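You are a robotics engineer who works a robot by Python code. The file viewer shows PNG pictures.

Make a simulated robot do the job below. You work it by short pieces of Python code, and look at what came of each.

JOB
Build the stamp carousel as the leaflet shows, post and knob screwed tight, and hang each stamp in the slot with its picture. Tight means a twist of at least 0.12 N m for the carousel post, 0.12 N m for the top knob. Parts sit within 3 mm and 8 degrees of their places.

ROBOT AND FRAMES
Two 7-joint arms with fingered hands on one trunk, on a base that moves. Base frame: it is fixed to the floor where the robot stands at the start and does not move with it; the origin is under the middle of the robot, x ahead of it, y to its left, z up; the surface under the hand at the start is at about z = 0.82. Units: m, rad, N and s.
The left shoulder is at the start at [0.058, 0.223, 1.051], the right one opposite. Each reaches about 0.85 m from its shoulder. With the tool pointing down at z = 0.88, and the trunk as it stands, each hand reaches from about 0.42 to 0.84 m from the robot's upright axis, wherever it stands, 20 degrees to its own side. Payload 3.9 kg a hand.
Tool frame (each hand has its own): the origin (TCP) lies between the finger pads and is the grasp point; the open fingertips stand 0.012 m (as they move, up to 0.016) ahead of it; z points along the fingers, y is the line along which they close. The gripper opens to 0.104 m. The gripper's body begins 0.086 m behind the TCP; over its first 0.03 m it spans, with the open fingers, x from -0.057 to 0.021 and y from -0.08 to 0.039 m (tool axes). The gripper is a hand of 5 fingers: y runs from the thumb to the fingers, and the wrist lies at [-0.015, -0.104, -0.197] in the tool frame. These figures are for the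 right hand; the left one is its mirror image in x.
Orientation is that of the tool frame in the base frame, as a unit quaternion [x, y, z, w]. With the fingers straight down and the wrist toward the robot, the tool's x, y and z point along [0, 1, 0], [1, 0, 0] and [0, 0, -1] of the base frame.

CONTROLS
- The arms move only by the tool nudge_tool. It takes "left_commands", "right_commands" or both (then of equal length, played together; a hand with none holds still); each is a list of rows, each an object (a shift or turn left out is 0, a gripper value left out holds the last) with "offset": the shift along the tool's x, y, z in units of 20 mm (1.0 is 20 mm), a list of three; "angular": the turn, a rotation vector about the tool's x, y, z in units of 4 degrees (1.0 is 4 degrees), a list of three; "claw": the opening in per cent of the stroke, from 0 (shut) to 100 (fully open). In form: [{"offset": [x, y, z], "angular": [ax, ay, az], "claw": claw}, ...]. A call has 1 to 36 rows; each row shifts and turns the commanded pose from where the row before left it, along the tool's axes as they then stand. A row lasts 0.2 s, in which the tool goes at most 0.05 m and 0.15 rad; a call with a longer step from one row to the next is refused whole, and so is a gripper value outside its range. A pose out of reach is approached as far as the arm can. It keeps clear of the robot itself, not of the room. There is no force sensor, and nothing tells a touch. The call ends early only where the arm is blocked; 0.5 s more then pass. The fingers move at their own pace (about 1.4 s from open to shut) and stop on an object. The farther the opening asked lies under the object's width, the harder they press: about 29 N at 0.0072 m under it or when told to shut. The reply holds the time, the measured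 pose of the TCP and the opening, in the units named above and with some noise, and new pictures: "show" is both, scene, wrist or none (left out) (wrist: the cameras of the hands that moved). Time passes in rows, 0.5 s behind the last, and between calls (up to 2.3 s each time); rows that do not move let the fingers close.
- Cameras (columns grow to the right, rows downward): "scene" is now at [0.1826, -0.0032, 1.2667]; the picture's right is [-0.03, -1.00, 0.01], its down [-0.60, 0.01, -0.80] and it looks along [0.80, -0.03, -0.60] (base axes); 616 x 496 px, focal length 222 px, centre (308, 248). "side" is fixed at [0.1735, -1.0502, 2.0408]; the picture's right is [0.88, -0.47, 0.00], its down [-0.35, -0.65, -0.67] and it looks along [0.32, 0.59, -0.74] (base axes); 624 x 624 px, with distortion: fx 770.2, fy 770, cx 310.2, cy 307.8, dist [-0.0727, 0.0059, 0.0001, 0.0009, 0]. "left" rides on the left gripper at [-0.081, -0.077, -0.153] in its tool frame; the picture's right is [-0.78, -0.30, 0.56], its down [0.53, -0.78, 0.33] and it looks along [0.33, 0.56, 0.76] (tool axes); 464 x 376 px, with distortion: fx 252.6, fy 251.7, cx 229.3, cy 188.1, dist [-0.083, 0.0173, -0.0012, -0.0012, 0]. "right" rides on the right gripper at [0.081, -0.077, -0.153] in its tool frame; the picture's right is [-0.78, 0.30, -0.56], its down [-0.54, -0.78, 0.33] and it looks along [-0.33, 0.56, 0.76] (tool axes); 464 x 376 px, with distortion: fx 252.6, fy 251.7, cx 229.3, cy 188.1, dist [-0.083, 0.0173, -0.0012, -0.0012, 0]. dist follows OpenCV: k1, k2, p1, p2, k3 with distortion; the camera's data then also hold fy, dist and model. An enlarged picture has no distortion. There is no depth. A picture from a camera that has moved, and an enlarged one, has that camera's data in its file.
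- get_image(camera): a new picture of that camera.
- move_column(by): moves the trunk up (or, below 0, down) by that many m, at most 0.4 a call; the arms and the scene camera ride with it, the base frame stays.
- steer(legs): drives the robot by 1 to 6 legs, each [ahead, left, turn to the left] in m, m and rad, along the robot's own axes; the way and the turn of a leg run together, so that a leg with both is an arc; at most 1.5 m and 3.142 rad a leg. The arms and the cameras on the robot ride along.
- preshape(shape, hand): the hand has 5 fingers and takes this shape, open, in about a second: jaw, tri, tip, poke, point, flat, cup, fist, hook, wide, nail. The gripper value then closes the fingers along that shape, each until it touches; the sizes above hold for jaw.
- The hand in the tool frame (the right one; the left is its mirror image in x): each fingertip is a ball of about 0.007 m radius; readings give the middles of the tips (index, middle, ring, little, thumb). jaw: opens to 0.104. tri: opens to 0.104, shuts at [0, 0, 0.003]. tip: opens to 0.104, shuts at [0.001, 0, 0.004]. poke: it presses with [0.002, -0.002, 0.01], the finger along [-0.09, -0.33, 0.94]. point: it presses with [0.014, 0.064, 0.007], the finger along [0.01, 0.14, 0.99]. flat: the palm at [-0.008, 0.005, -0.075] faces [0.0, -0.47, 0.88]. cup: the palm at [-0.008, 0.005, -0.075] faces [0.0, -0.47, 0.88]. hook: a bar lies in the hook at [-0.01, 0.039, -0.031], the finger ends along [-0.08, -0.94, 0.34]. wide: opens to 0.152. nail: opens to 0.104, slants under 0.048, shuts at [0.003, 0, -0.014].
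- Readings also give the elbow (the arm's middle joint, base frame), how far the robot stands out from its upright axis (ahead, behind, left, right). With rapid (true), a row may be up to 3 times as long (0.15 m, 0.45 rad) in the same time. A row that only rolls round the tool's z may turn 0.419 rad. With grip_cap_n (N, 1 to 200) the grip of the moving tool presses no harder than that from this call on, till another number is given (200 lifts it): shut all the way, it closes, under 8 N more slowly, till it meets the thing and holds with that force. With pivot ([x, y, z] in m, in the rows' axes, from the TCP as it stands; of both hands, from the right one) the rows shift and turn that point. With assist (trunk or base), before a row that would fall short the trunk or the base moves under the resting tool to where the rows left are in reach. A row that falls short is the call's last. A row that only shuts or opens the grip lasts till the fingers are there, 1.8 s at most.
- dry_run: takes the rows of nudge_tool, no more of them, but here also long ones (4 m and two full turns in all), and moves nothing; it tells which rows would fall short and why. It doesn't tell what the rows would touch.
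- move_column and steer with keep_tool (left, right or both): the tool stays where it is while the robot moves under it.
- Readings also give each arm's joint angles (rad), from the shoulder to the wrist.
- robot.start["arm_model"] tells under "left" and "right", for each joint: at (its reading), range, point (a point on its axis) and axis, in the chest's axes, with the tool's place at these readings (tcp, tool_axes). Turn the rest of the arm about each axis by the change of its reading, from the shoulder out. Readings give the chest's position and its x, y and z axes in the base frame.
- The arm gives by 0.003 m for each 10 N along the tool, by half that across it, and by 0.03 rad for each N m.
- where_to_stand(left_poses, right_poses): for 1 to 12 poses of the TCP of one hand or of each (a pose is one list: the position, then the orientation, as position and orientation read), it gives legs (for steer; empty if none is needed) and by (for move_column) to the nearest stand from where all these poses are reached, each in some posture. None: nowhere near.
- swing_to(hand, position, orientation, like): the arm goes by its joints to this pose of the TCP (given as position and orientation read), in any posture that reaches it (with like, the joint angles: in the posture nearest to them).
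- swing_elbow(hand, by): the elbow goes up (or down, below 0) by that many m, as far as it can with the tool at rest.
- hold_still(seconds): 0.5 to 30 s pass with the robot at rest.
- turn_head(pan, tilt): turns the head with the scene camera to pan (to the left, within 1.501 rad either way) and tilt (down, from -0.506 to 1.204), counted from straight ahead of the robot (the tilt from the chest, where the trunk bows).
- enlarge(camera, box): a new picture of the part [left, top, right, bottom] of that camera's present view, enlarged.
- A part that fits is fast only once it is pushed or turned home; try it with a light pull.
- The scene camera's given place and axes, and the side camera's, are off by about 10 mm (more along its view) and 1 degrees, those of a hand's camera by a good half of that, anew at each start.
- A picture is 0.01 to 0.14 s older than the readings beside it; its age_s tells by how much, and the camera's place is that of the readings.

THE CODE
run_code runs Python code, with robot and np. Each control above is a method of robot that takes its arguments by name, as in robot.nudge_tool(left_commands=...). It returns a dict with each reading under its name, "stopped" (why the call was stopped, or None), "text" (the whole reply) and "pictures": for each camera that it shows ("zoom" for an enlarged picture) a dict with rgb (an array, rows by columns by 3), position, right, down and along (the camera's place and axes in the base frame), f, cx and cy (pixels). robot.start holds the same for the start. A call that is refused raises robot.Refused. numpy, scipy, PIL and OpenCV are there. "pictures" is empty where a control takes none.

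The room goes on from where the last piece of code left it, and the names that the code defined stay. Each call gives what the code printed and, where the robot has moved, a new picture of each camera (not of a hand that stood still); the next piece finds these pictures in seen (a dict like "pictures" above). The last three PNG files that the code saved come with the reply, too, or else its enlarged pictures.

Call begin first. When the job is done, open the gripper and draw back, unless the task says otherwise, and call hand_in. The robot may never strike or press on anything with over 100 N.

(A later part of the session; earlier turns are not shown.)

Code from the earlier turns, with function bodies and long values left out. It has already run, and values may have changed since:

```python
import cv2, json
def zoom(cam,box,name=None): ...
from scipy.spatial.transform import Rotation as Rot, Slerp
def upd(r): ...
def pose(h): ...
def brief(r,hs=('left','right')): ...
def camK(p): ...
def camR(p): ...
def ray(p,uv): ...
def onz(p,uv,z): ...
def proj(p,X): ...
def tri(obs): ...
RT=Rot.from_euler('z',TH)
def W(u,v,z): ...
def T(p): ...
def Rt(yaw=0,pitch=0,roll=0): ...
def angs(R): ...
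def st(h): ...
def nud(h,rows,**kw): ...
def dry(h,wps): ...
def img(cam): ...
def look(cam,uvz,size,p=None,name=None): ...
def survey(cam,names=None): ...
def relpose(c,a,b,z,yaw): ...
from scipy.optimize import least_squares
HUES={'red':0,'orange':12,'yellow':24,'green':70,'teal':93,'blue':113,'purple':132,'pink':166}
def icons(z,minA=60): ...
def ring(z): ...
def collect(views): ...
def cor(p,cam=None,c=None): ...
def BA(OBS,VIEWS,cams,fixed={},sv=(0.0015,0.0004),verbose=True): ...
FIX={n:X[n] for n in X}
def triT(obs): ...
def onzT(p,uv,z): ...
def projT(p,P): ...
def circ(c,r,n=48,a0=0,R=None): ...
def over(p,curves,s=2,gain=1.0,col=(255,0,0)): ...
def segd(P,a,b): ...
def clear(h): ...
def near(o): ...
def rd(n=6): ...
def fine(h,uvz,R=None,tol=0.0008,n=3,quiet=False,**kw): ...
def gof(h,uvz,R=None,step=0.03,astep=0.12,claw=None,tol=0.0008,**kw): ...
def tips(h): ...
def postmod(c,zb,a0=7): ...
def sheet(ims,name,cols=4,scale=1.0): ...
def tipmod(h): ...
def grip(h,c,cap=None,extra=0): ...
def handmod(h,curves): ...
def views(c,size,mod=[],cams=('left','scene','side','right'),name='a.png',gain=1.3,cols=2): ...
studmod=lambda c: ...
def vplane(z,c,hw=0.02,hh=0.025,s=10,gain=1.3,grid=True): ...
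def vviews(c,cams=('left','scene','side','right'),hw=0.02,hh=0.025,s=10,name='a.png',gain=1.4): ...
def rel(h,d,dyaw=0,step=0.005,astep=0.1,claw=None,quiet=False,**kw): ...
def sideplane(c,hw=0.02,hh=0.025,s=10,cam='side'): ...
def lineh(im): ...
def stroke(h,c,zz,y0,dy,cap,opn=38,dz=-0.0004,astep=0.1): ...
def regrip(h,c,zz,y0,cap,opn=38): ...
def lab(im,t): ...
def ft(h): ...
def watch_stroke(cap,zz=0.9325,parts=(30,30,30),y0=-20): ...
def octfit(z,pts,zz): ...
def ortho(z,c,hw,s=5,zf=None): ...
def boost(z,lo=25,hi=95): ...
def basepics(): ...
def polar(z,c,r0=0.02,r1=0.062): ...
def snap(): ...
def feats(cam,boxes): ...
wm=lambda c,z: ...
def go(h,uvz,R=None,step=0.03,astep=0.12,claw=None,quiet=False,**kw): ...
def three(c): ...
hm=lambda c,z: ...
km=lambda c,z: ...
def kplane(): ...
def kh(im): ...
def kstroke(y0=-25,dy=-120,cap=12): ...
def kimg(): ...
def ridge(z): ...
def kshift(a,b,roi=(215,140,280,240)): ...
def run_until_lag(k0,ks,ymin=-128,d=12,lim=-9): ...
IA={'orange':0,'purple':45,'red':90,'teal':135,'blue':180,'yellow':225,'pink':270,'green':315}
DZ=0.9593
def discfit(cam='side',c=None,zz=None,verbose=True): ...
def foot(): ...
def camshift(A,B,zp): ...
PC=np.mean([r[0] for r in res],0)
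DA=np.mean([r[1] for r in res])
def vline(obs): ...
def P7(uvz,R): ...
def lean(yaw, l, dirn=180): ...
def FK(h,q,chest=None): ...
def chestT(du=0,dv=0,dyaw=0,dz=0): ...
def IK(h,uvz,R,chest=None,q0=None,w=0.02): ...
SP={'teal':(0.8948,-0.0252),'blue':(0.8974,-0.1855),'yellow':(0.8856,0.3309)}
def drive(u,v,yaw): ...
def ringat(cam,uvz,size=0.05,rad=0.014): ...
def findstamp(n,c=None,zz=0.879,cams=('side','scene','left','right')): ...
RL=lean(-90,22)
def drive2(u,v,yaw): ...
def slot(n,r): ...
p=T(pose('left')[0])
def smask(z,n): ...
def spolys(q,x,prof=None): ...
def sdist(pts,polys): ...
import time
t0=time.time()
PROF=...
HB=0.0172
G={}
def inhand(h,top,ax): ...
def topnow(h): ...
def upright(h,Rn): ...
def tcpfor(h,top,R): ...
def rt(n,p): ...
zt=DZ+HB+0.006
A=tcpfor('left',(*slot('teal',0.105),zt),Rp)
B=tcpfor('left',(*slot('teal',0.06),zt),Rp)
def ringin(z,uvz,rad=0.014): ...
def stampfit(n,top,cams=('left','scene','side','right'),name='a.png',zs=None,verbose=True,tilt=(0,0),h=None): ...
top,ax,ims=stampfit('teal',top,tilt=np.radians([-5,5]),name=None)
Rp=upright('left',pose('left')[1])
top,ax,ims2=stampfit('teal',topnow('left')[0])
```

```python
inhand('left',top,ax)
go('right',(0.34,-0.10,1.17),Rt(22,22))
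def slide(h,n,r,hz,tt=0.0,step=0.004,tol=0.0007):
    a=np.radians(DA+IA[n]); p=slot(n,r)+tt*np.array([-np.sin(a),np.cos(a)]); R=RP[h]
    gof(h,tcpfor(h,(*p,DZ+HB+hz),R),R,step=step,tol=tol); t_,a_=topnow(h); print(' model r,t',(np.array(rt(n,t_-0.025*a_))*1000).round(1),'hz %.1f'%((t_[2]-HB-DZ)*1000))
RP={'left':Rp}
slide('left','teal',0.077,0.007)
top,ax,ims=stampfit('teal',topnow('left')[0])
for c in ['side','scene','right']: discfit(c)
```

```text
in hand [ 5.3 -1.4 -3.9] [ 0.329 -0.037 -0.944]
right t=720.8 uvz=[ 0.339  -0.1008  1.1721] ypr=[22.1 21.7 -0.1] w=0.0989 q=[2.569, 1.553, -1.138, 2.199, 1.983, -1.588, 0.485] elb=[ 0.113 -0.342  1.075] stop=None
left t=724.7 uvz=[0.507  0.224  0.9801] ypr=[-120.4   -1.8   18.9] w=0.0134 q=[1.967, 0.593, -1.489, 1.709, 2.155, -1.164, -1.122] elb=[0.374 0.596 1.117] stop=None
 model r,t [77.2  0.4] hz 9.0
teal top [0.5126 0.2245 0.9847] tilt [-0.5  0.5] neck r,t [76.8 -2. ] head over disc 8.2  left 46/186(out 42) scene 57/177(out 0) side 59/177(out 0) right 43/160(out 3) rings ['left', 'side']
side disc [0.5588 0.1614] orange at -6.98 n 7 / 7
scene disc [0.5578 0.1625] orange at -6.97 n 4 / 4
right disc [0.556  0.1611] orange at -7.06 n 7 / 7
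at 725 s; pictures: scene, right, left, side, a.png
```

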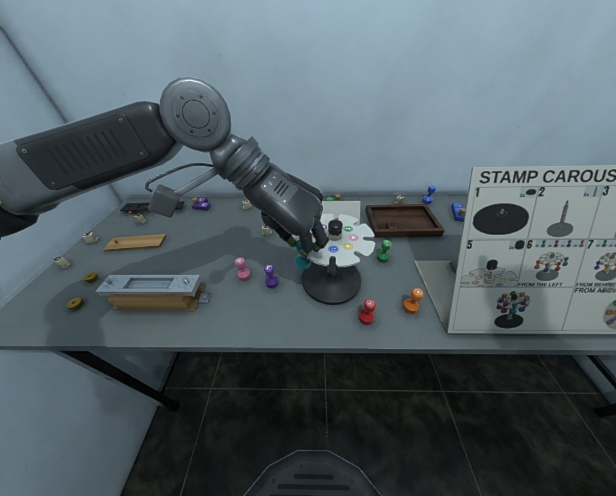

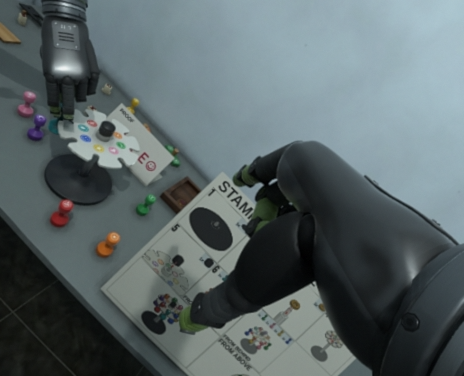

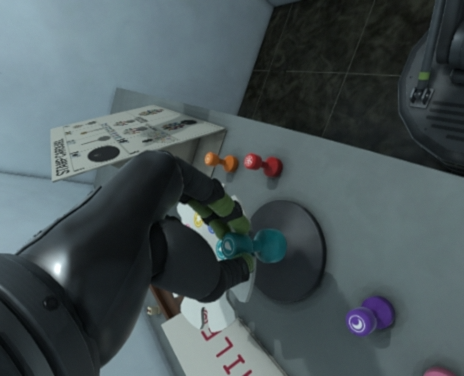

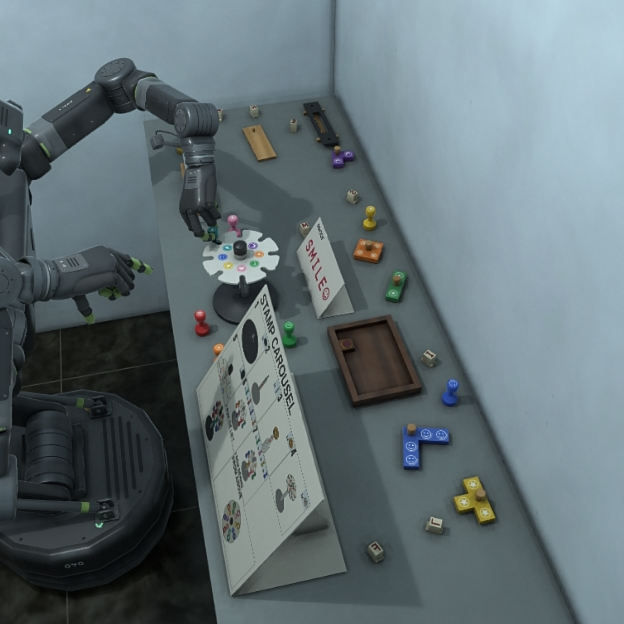

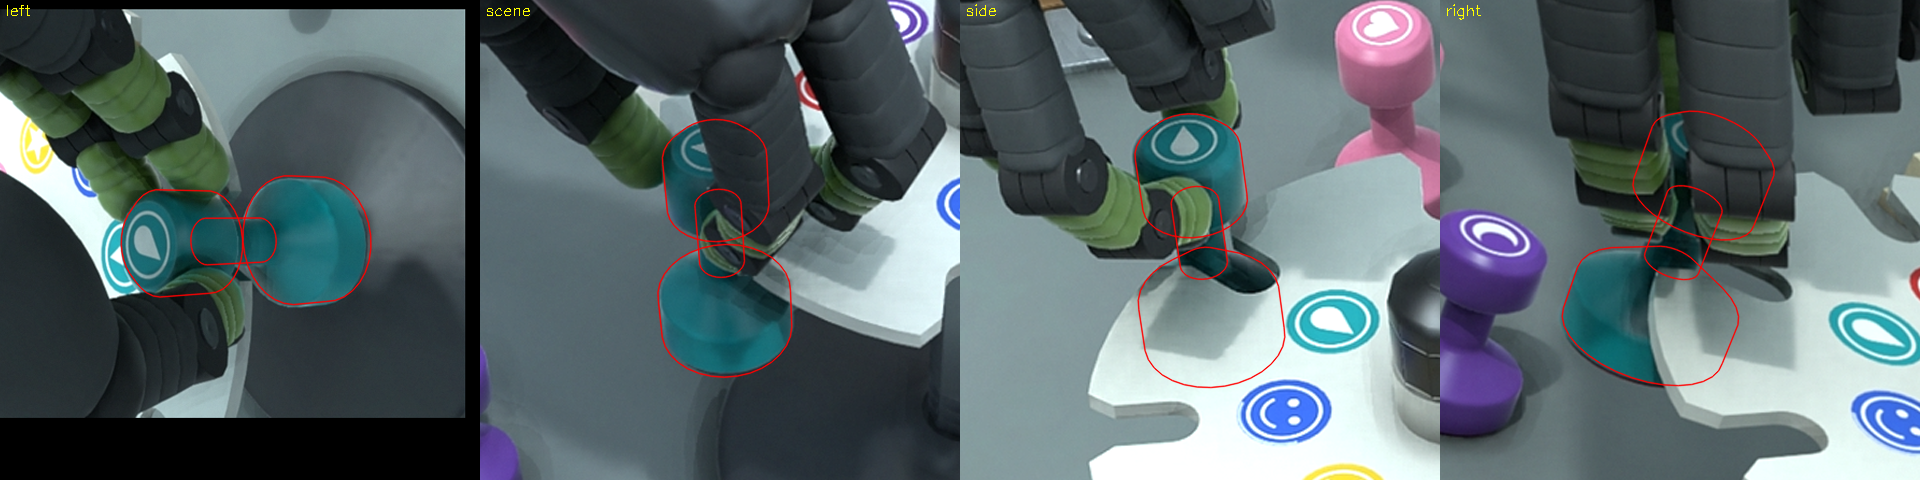

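```python
slide('left','teal',0.068,0.0065,tt=0.0005,step=0.003)
top,ax,ims=stampfit('teal',topnow('left')[0],cams=('left','scene','side'),name=None)
discfit('side')
slide('left','teal',0.0595,0.0065,tt=0.0005,step=0.003)
top,ax,ims2=stampfit('teal',topnow('left')[0],cams=('left','scene','side'),name=None)
discfit('side'); sheet(ims+ims2,'a.png',3); print(ft('left'))
```

```text
left t=727.9 uvz=[0.5116 0.218  0.9778] ypr=[-120.1   -1.8   18.7] w=0.0133 q=[1.963, 0.572, -1.487, 1.693, 2.143, -1.159, -1.108] elb=[0.376 0.591 1.114] stop=None
 model r,t [69.8  0.5] hz 6.7
teal top [0.5164 0.2182 0.9835] tilt [-2.  1.] neck r,t [69.  -1.5] head over disc 7.0  left 69/160(out 19) scene 65/178(out 0) side 106/285(out 15) rings ['left', 'side']
side disc [0.5589 0.1614] orange at -7.33 n 7 / 7
left t=731.5 uvz=[0.5172 0.2097 0.9793] ypr=[-120.6   -1.8   18.9] w=0.0128 q=[1.957, 0.543, -1.497, 1.655, 2.149, -1.155, -1.134] elb=[0.382 0.583 1.12 ] stop=None
 model r,t [59.7  1.2] hz 8.2
teal top [0.5227 0.2103 0.983 ] tilt [-2.2  1. ] neck r,t [58.8 -1.6] head over disc 6.5  left 74/159(out 0) scene 62/188(out 1) side 53/155(out 23) rings ['left', 'side']
side disc [0.559  0.1613] orange at -7.61 n 7 / 7
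[[-7.3, 7.6, 4.0], [9.3, 12.6, 3.9], [0.1, -18.4, 3.1]]
at 731 s; pictures: scene, left, side, a.png
```

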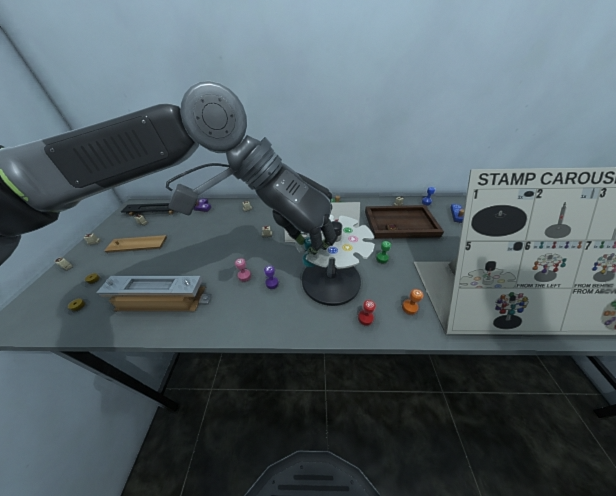

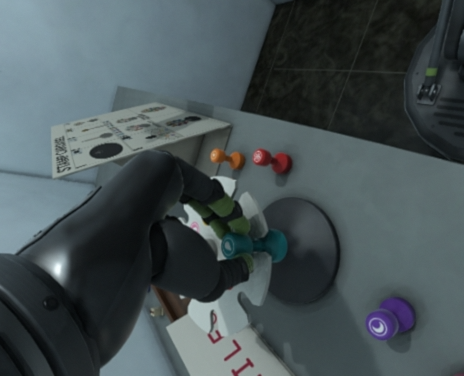

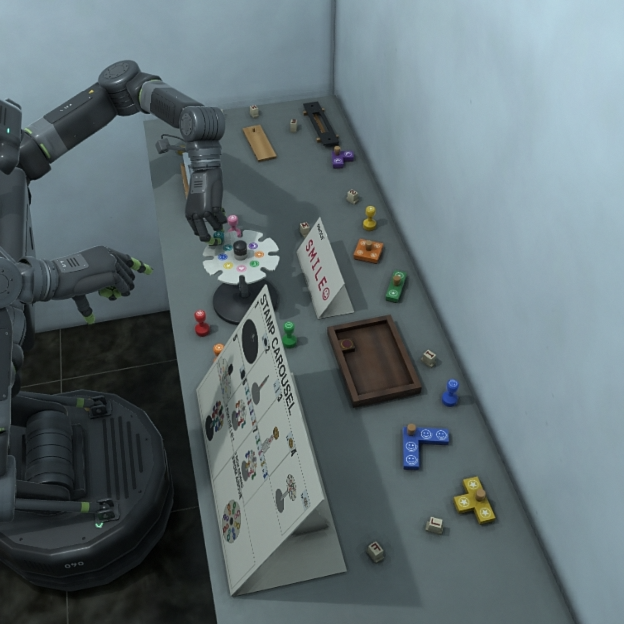

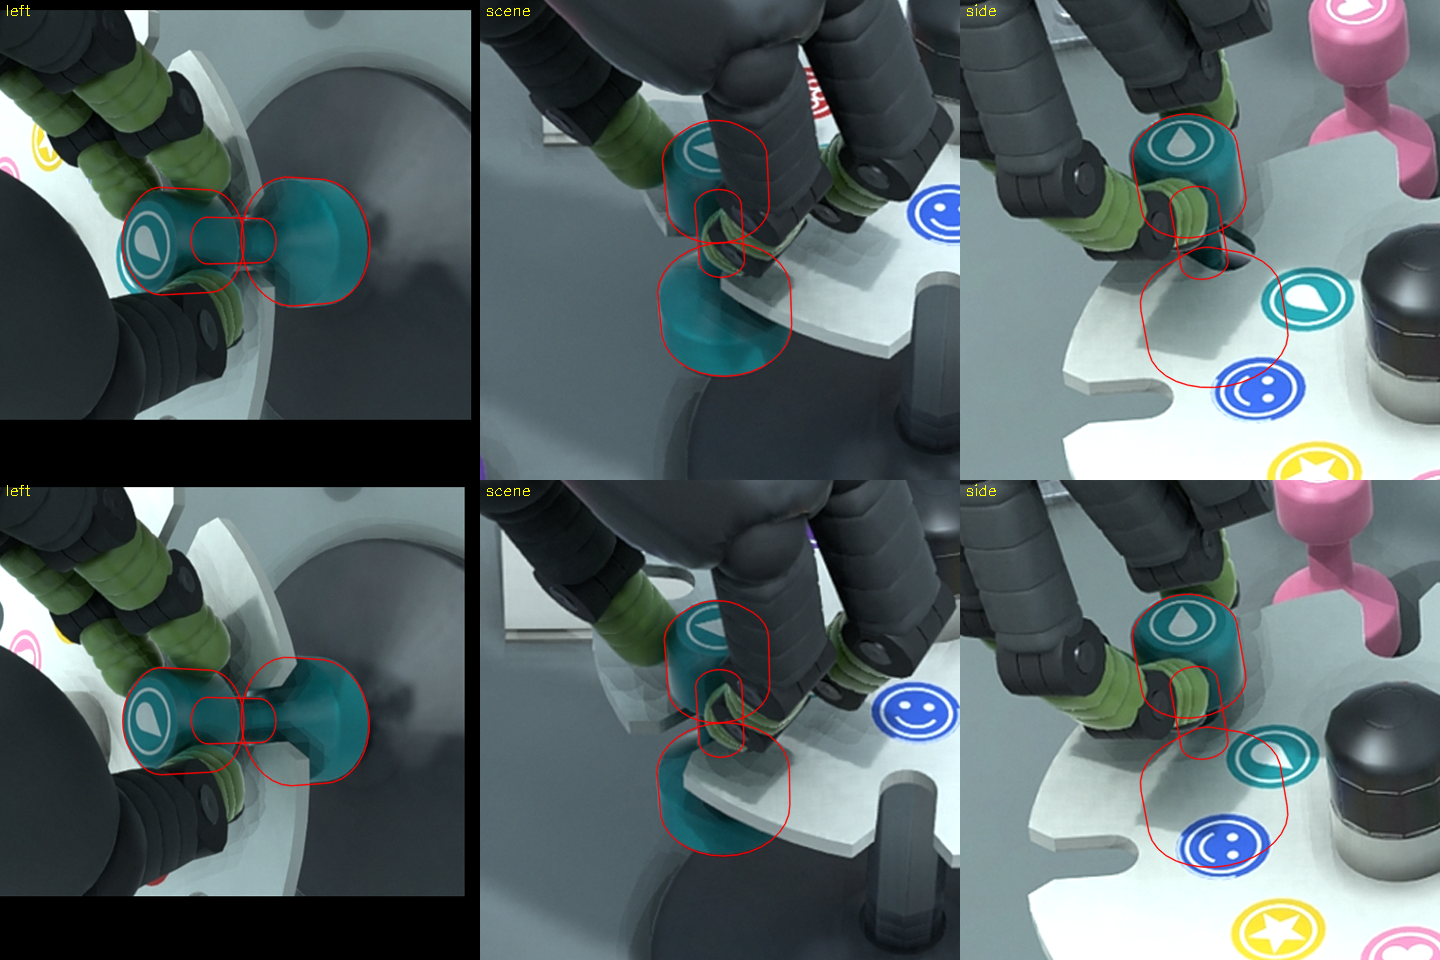

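```python
rel('left',(0,0,-0.0045),step=0.0015)
print(tips('left')[[0,1,4]])
top,ax,ims=stampfit('teal',top-[0,0,0.004],cams=('left','scene','side'),name=None)
nud('left',[{'claw':18},{},{'claw':24},{},{'claw':32},{},{}]); print(ft('left'))
top,ax,ims2=stampfit('teal',(*top[:2],DZ+HB),cams=('left','scene','side'),name=None)
sheet(ims+ims2,'a.png',3)
```

```text
left t=732.4 uvz=[0.5175 0.2104 0.9733] ypr=[-120.6   -1.8   18.9] w=0.0128 q=[1.946, 0.546, -1.499, 1.663, 2.14, -1.148, -1.136] elb=[0.378 0.586 1.115] stop=None
[[0.5089 0.2069 0.9669]
 [0.5197 0.1945 0.9722]
 [0.5278 0.2258 0.971 ]]
teal top [0.522  0.2114 0.9775] tilt [-1.7  1.1] neck r,t [60.1 -1.6] head over disc 1.0  left 79/155(out 3) scene 61/162(out 0) side 53/151(out 30) rings ['left', 'side']
[[-9.1, 22.8, 3.2], [8.5, 24.2, 3.8], [-0.6, -24.5, 3.3]]
teal top [0.5224 0.2103 0.9746] tilt [-0.9  0.6] neck r,t [59.4 -1.1] head over disc -1.9  left 78/154(out 17) scene 67/195(out 0) side 40/219(out 31) rings ['left']
at 735 s; pictures: scene, left, side, a.png
```

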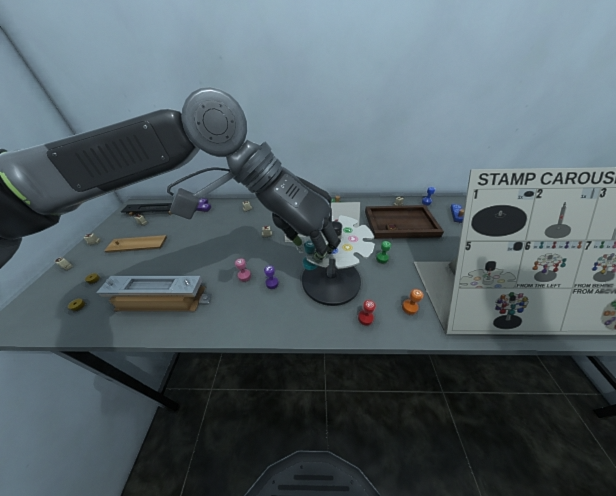

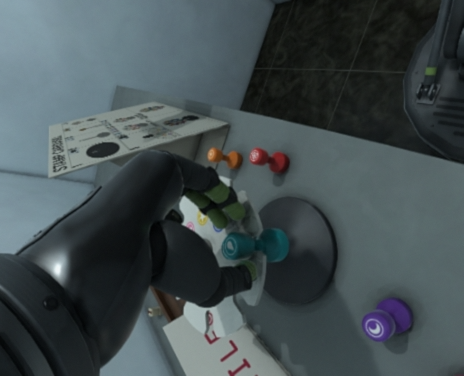

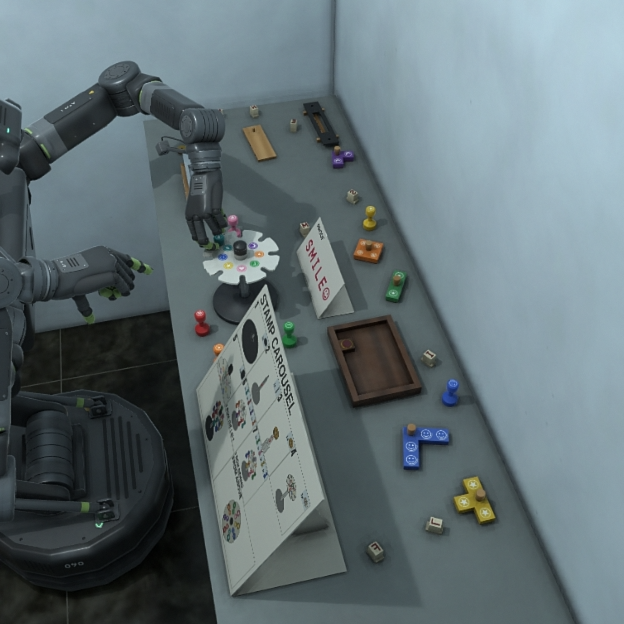

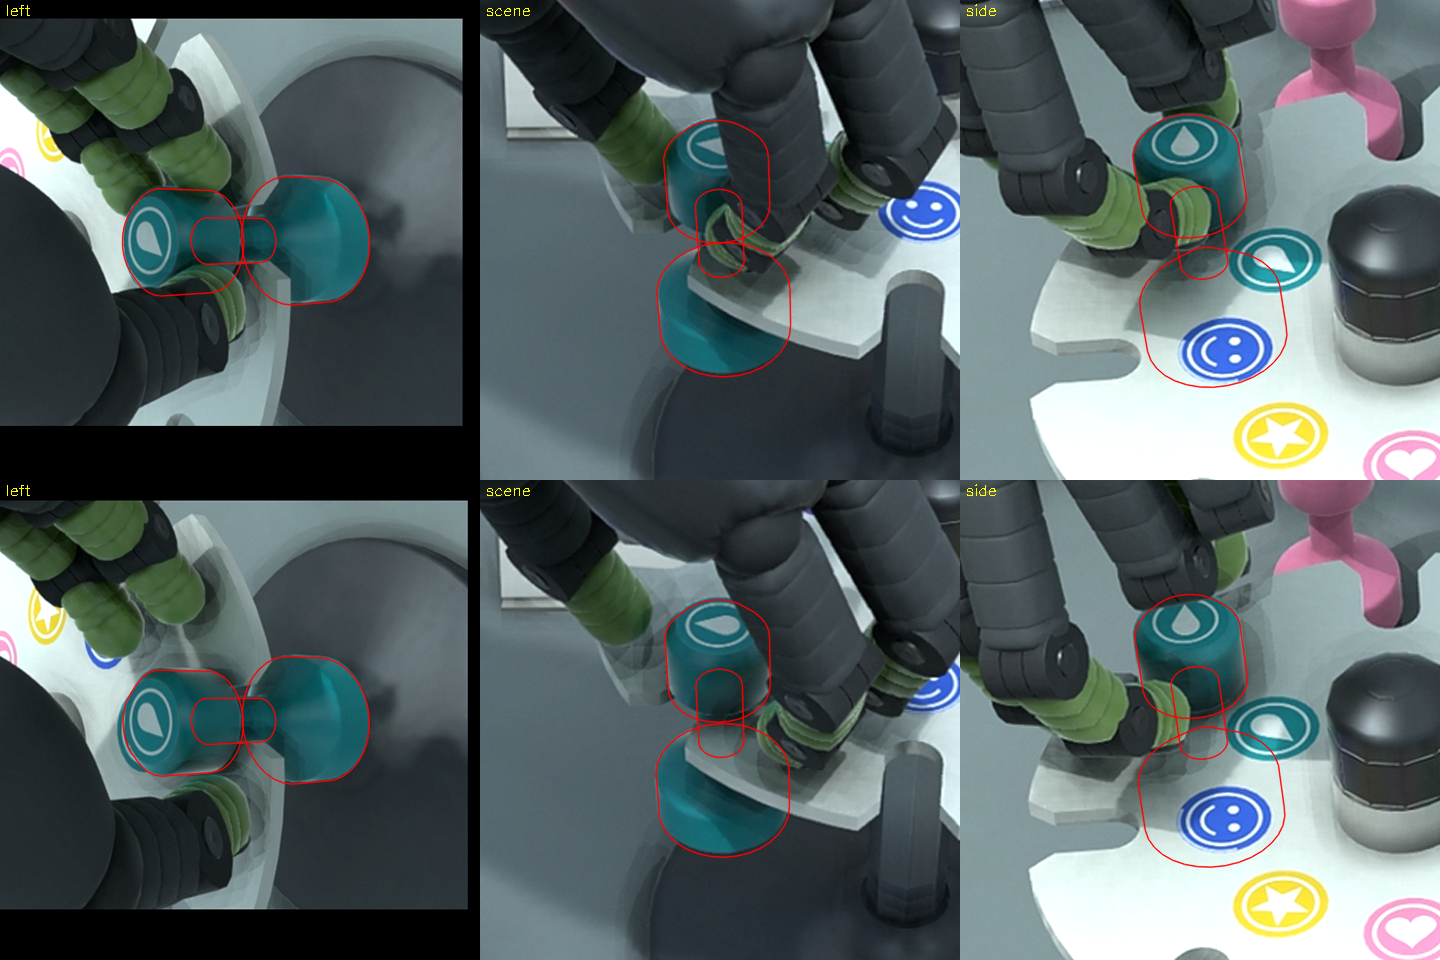

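```python
rel('left',(0,0,0.03),step=0.006,quiet=True)
rel('left',(0,0,0.04),step=0.015,quiet=True)
go('left',(0.56,0.31,1.07),Rt(-60))
res=[discfit(c) for c in ['side','scene','left','right']]
DA=res[0][1]
top,ax,ims=stampfit('teal',(*slot('teal',0.06),DZ+HB-0.001))
findstamp('teal',slot('teal',0.06),top[2])
for n in ['red','orange','green','purple','pink']:
    SP[n]=tuple(T(FIX['s_'+n])[:2]); findstamp(n)
```

```text
left t=740.2 uvz=[0.5583 0.3105 1.0693] ypr=[-59.9   0.2   0.1] w=0.0301 q=[2.288, 0.698, -1.679, 1.573, 2.091, -1.173, -0.154] elb=[0.325 0.626 1.186] stop=None
side disc [0.559  0.1614] orange at -7.01 n 7 / 7
scene disc [0.5578 0.1624] orange at -6.99 n 6 / 6
left disc [0.56   0.1649] orange at -7.03 n 6 / 6
right disc [0.5562 0.161 ] orange at -7.09 n 7 / 7
teal top [0.5227 0.2104 0.975 ] tilt [-0.3 -0.5] neck r,t [59.9 -1.5] head over disc -1.5  left 24/189(out 54) scene 43/159(out 50) side 89/204(out 16) right 52/167(out 5) rings ['left', 'scene', 'side']
teal side [0.5224 0.2101 0.975 ]
teal scene [0.5225 0.2099 0.975 ]
teal left [0.5237 0.2116 0.975 ]
 tri (array([0.5232, 0.2106, 0.9744]), [0.0008, 0.0007, 0.0009])
red side [0.458  0.0978 0.879 ]
red scene [0.4581 0.0975 0.879 ]
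red right [0.4564 0.0973 0.879 ]
 tri (array([0.4577, 0.0977, 0.8787]), [0.0004, 0.0005, 0.0009])
orange side [0.483  0.0006 0.879 ]
orange scene [0.4832 0.0005 0.879 ]
orange right [0.4816 0.0002 0.879 ]
 tri (array([0.4828, 0.0005, 0.8787]), [0.0004, 0.0005, 0.0008])
green side [0.6275 0.0262 0.879 ]
green scene [0.6277 0.026  0.879 ]
green right [0.6257 0.0257 0.879 ]
 tri (array([0.6273, 0.0261, 0.8786]), [0.0004, 0.0005, 0.0009])
purple scene [0.5473 0.3021 0.879 ]
purple left [0.5483 0.3037 0.879 ]
 tri (array([0.5493, 0.3031, 0.8764]), [0.0005, 0.0005])
pink side [0.5694 0.3728 0.879 ]
pink scene [0.5694 0.3728 0.879 ]
pink left [0.5703 0.3744 0.879 ]
 tri (array([0.5701, 0.3738, 0.8782]), [0.0006, 0.0006, 0.0008])
at 740 s; pictures: scene, left, side, a.png
```

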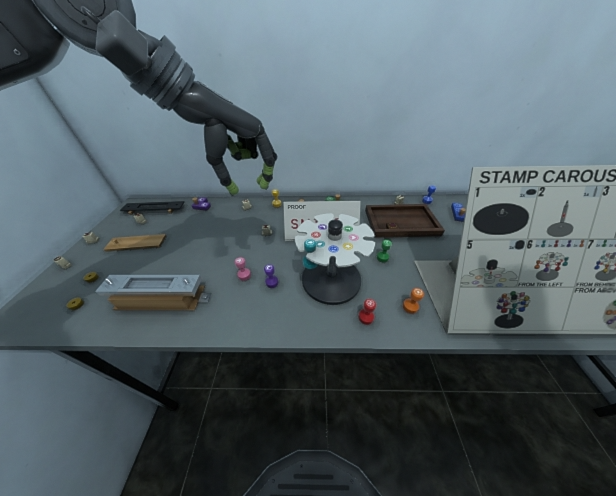

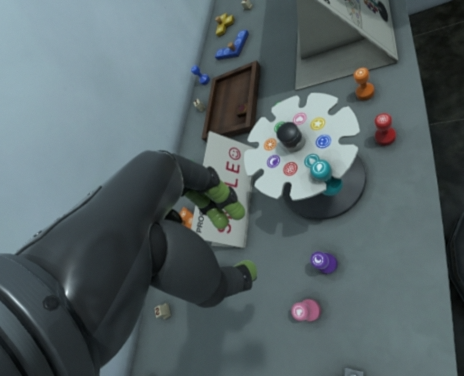

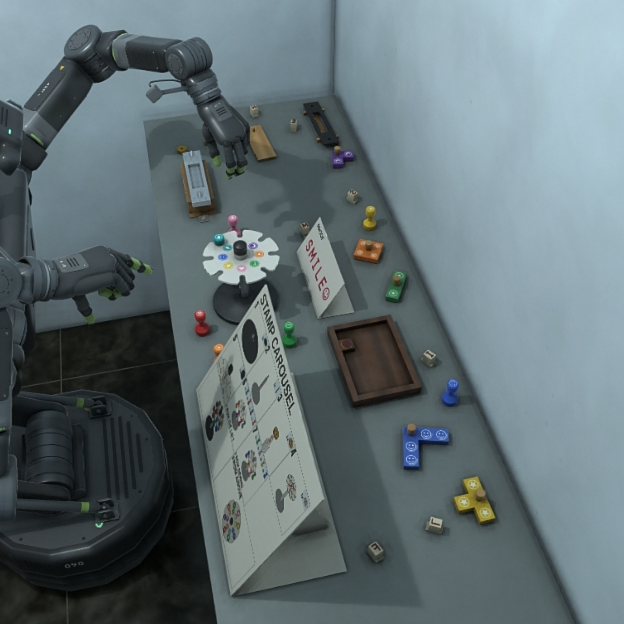

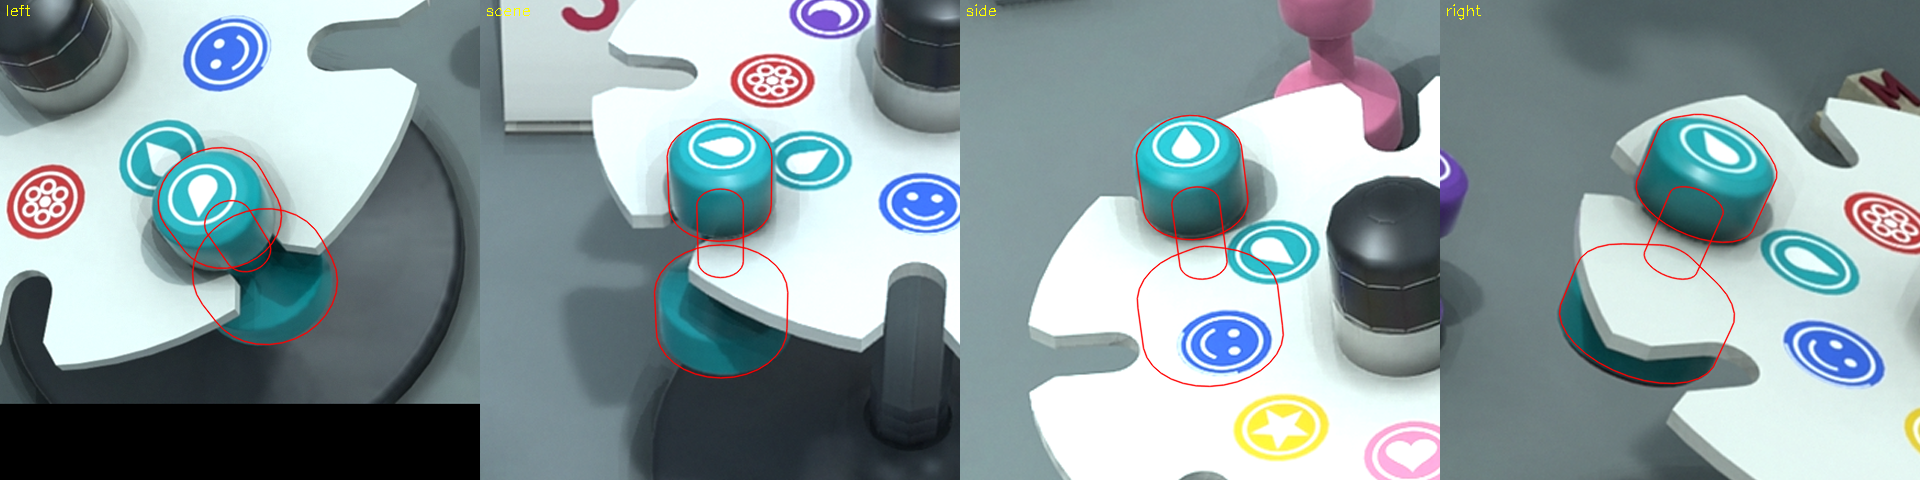

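```python
HB=0.016; DA=-7.0
PROF=[[(0.0,0.0085),(-0.003,0.011),(-0.016,0.011)],[(-0.016,0.005),(-0.0345,0.005)],[(-0.0345,0.005),(-0.0445,0.015),(-0.0565,0.015)]]
SP.update(red=(0.458,0.0977),orange=(0.4831,0.0005),green=(0.6276,0.0261),purple=(0.5473,0.3021),pink=(0.5694,0.3728))
go('left',(0.60,0.47,1.08),Rt(-55))
upd(robot.preshape(shape='tri',hand='right'))
grip('right',40)
t=SP['red']
dry('right',[((0.44,0.07,1.08),Rt(-20)),((*t,1.02),Rt(-57)),((*t,0.875),Rt(-57)),((*t,1.06),Rt(-57)),((*slot('red',0.105),1.06),Rt(-47)),((*slot('red',0.105),0.978),Rt(-47)),((*slot('red',0.06),0.978),Rt(-47))])
for uvz,R in [((*t,0.875),Rt(-57)),((*slot('red',0.105),0.978),Rt(-47))]:
    q,e,ea,pts=IK('right',np.array(uvz),R); print(q.round(2),e,ea,pts[3].round(3),pts[5].round(3))
```

```text
left t=742.7 uvz=[0.6027 0.469  1.079 ] ypr=[-55.1  -0.2  -0.1] w=0.0302 q=[2.274, 0.867, -1.681, 1.292, 2.131, -1.379, -0.485] elb=[0.3   0.666 1.16 ] stop=None
grip right 0.0398 [[0.0085, 0.0272, 0.0037], [-0.0094, 0.0285, 0.004], [0.0004, -0.0277, 0.0033]]
every row is in reach
right fingertips at the last pose, as now bent (base frame): [[0.626, 0.042, 0.975], [0.611, 0.033, 0.975], [0.58, 0.057, 1.034], [0.57, 0.053, 1.041], [0.593, 0.087, 0.976]]
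[ 2.05  0.38 -1.8   2.1   1.47 -1.91  2.65] 3.694240186437029e-06 3.0497228012445736e-05 [ 0.398 -0.118  1.139] [0.389 0.177 1.072]
[ 2.2  -0.13 -1.78  1.23  1.53 -1.82  2.06] 3.088108430582577e-06 2.3122919936811535e-05 [0.39  0.047 1.189] [0.489 0.333 1.175]
at 746 s; pictures: scene, right, left, side
```

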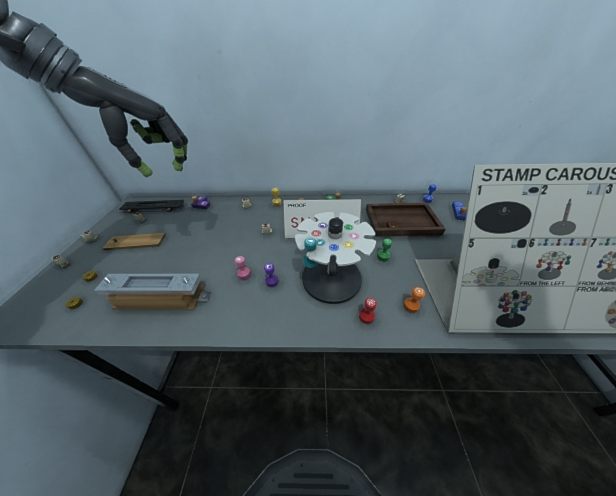

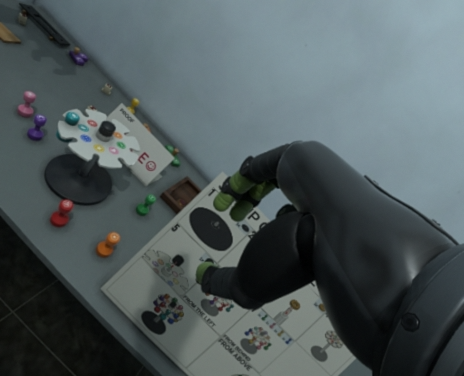

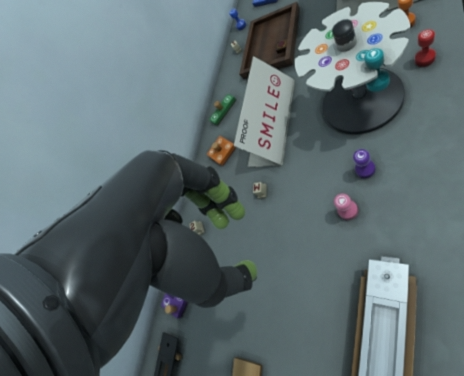

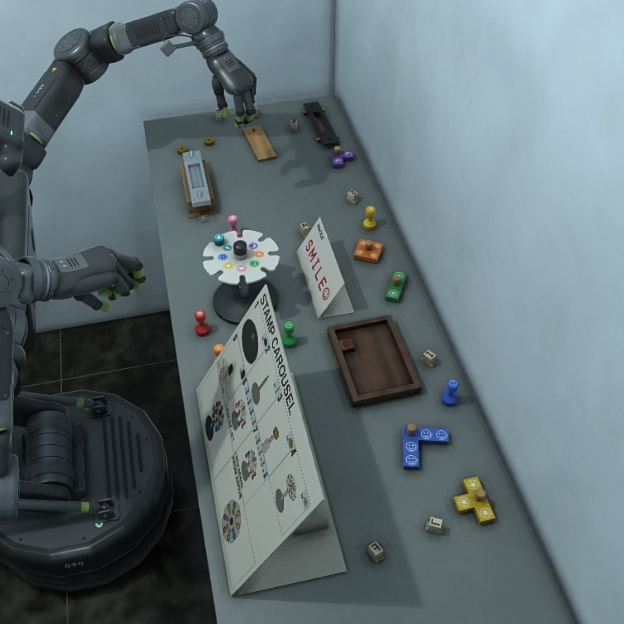

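```python
go('right',(0.44,0.07,1.08),Rt(-20)); print(clear('right'))
go('right',(t[0]-0.008,t[1]-0.005,1.02),Rt(-57)); print(clear('right'))
go('right',(t[0]-0.004,t[1]-0.003,0.925),Rt(-57),step=0.015); print(clear('right'))
findstamp('red')
zs=views((0.49,0.115,0.94),0.2,tipmod('right'))
```

```text
right t=749.2 uvz=[0.4434 0.073  1.0831] ypr=[-19.6   0.2   0. ] w=0.0398 q=[2.538, 0.67, -1.593, 2.098, 1.703, -1.782, 1.705] elb=[ 0.293 -0.201  1.242] stop=None
leaflet: forearm 0.309 hand 0.161 cam 0.318 | wall elbow 1.131
right t=751.1 uvz=[0.4489 0.0906 1.0183] ypr=[-57.4   0.3  -0.2] w=0.0398 q=[2.58, 0.382, -1.895, 2.009, 1.871, -1.81, 2.407] elb=[ 0.314 -0.121  1.275] stop=None
leaflet: forearm 0.284 hand 0.154 cam 0.276 | wall elbow 1.051
right t=753.2 uvz=[0.4536 0.0944 0.9248] ypr=[-56.8  -0.5   0.2] w=0.0398 q=[2.419, 0.337, -2.004, 2.108, 1.714, -1.663, 2.576] elb=[ 0.353 -0.104  1.246] stop=None
leaflet: forearm 0.239 hand 0.141 cam 0.258 | wall elbow 1.034
red right [0.4586 0.0975 0.879 ]
at 753 s; pictures: scene, right, side, a.png
```

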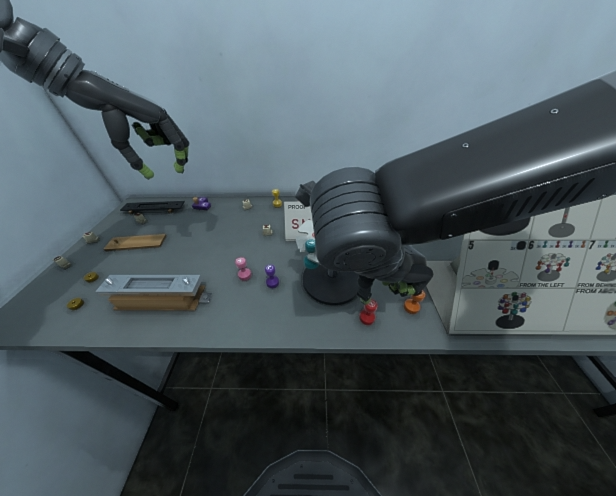

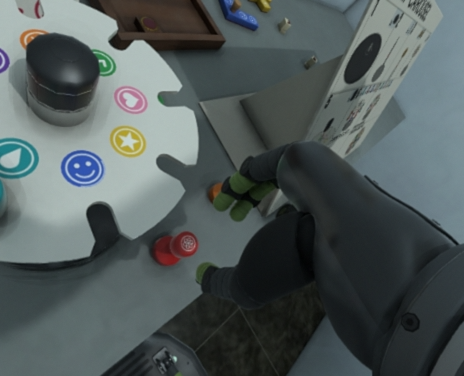

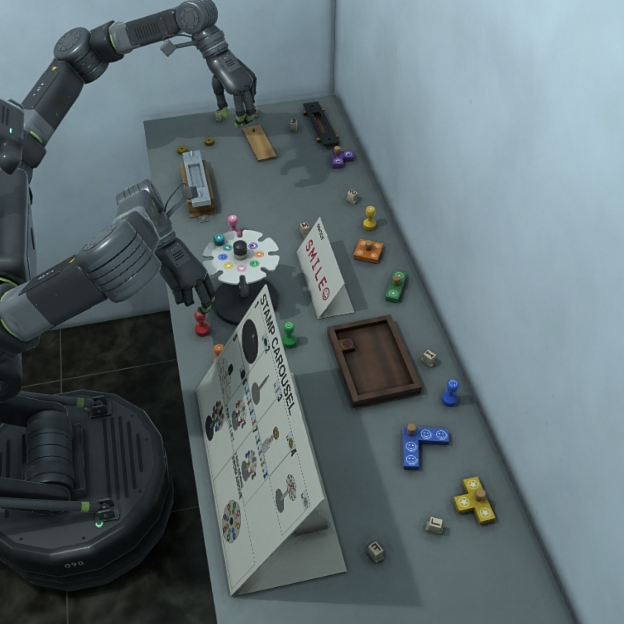

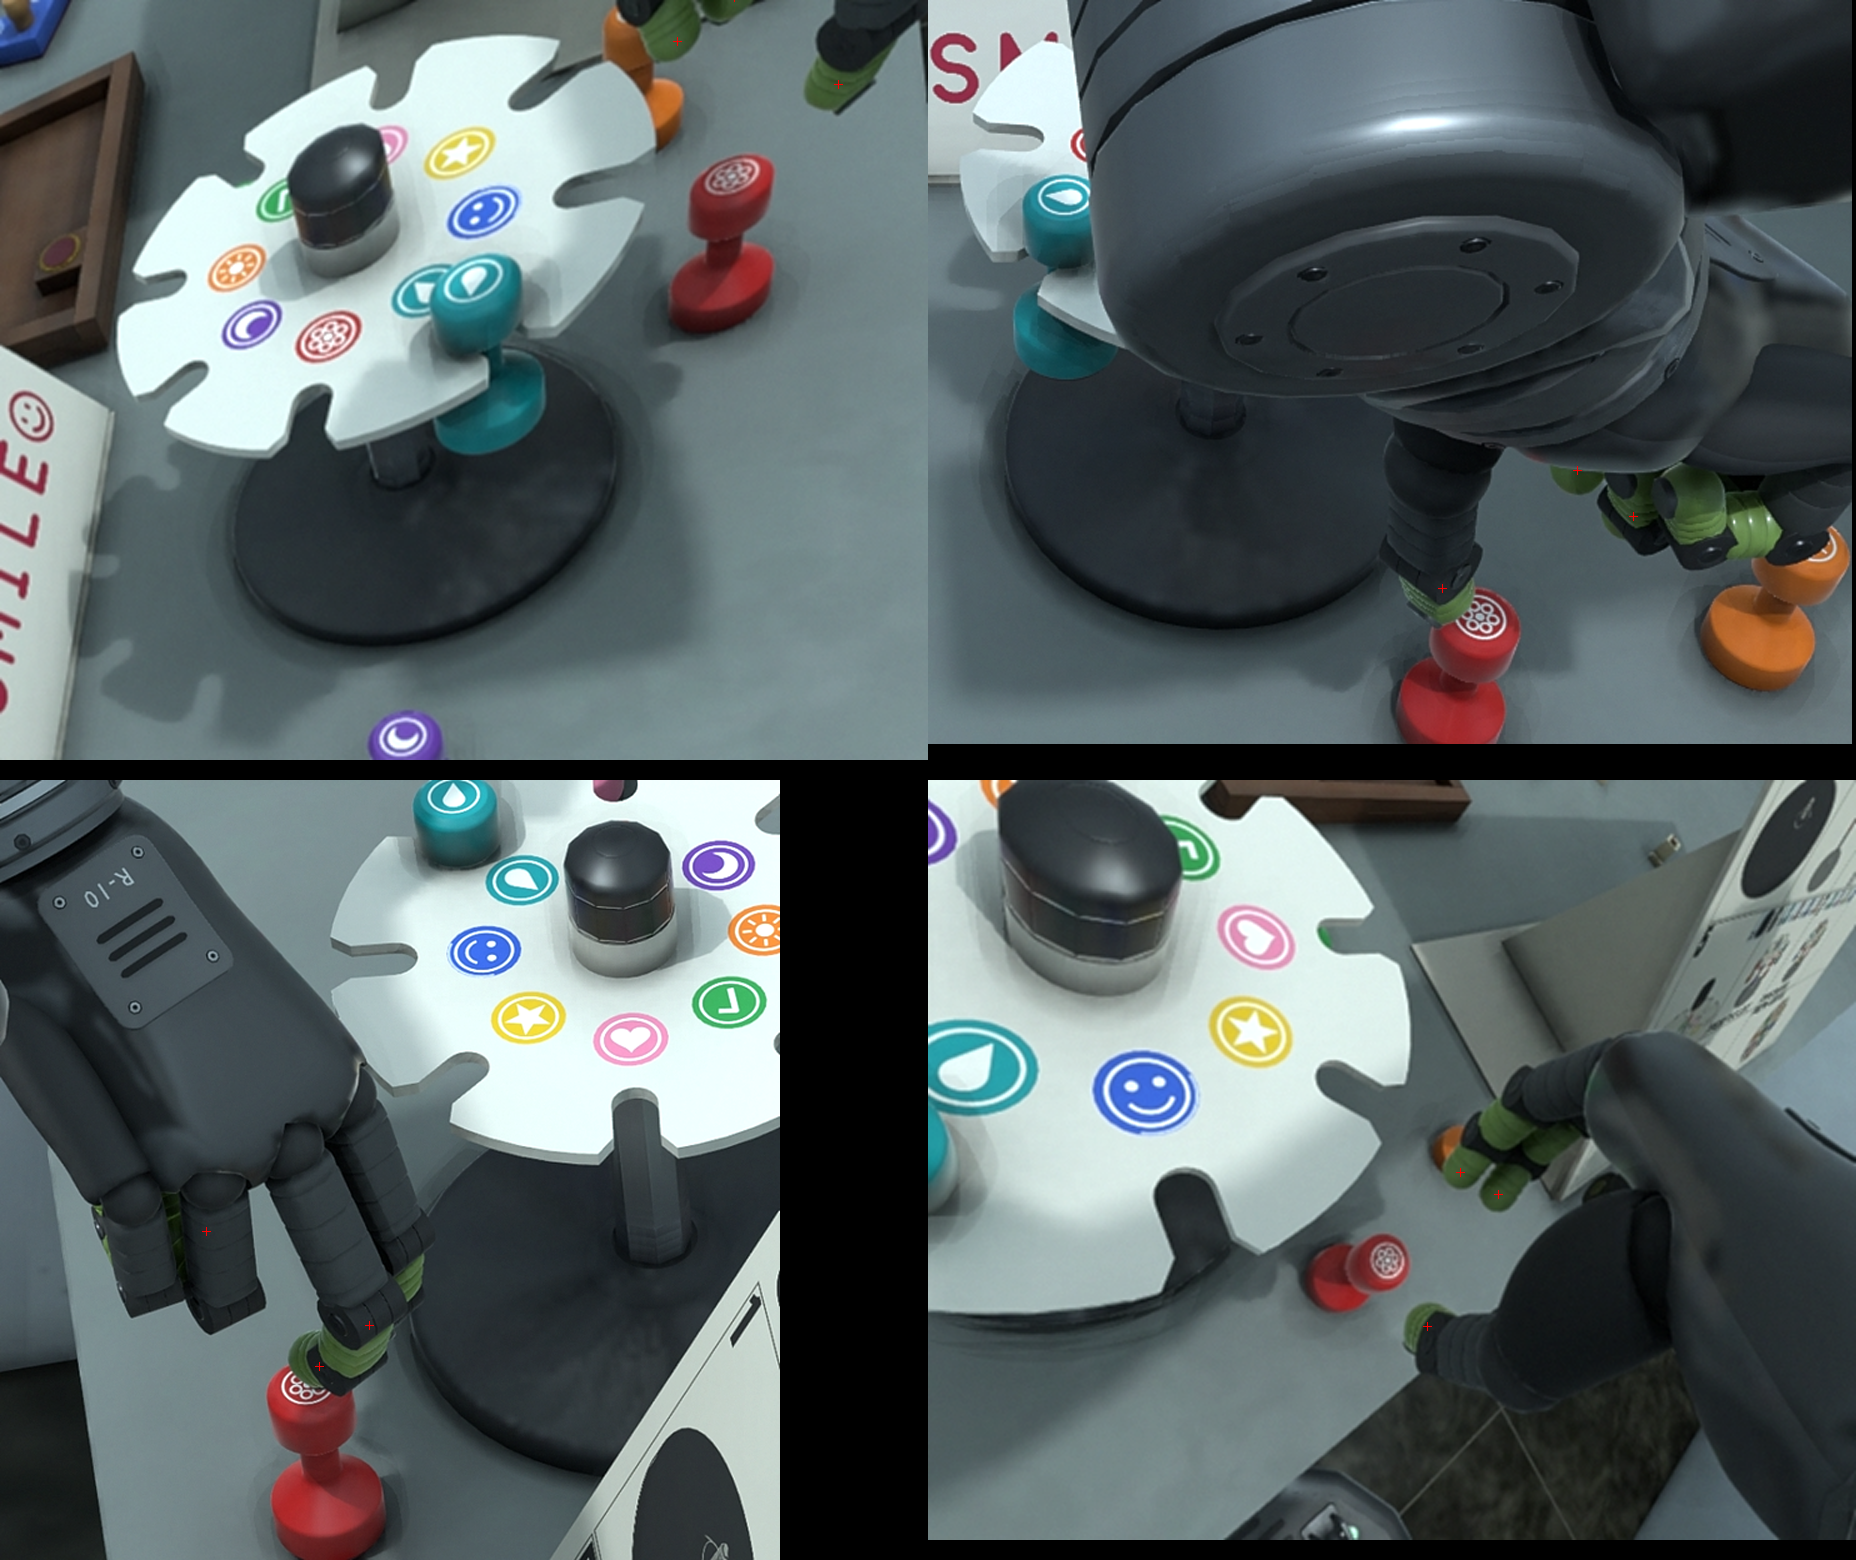

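```python
def grasp_tcp(n,R,zt=0.8705,y=-0.0015): return np.array([*SP[n],zt])-T(R.apply([0,y,0.0038]))
R=Rt(-57); g=grasp_tcp('red',R)
gof('right',g+[0,0,0.022],R,step=0.01,tol=0.001)
gof('right',g,R,step=0.006)
print(tips('right')[[0,1,4]])
z1=look('right',(*t,0.86),0.09); ims=[vplane(z1,(*t,0.86),0.035,0.045,6)]
grip('right',0,cap=6,extra=3)
z1=look('right',(*t,0.86),0.09); ims+=[vplane(z1,(*t,0.86),0.035,0.045,6)]
rel('right',(0,0,0.012),step=0.004); print(ft('right'))
top,ax,im2=stampfit('red',(*t,0.891),name=None); sheet(ims+im2,'a.png',3); inhand('right',top,ax)
```

```text
right t=755.9 uvz=[0.4588 0.0959 0.8962] ypr=[-57.3   0.2  -0.1] w=0.0398 q=[2.377, 0.297, -2.054, 2.103, 1.67, -1.63, 2.623] elb=[ 0.361 -0.094  1.231] stop=None
right t=759.5 uvz=[0.4596 0.0963 0.8729] ypr=[-56.9   0.2   0.1] w=0.0398 q=[2.328, 0.284, -2.084, 2.115, 1.613, -1.604, 2.665] elb=[ 0.372 -0.091  1.217] stop=None
[[0.4816 0.0781 0.8693]
 [0.4673 0.0672 0.869 ]
 [0.4449 0.1197 0.8695]]
grip right 0.0155 [[0.0084, 0.0165, 0.0043], [-0.0088, 0.0141, 0.0042], [-0.0004, -0.0153, 0.0026]]
right t=762.6 uvz=[0.4604 0.0948 0.8843] ypr=[-56.9   0.2   0.1] w=0.0160 q=[2.347, 0.295, -2.066, 2.112, 1.634, -1.618, 2.642] elb=[ 0.368 -0.092  1.223] stop=None
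[[9.3, 15.8, 4.0], [-8.8, 14.1, 4.2], [-0.4, -15.3, 2.6]]
red top [0.4604 0.0963 0.8919] tilt [ 0.7 -1.6] neck r,t [-77.   89.7] head over disc -83.4  left 35/172(out 36) scene 59/156(out 3) side 71/171(out 0) right 93/196(out 5) rings ['right']
in hand [ 0.8 -1.2 -7.6] [-0.004  0.034 -0.999]
at 763 s; pictures: scene, right, side, a.png
```

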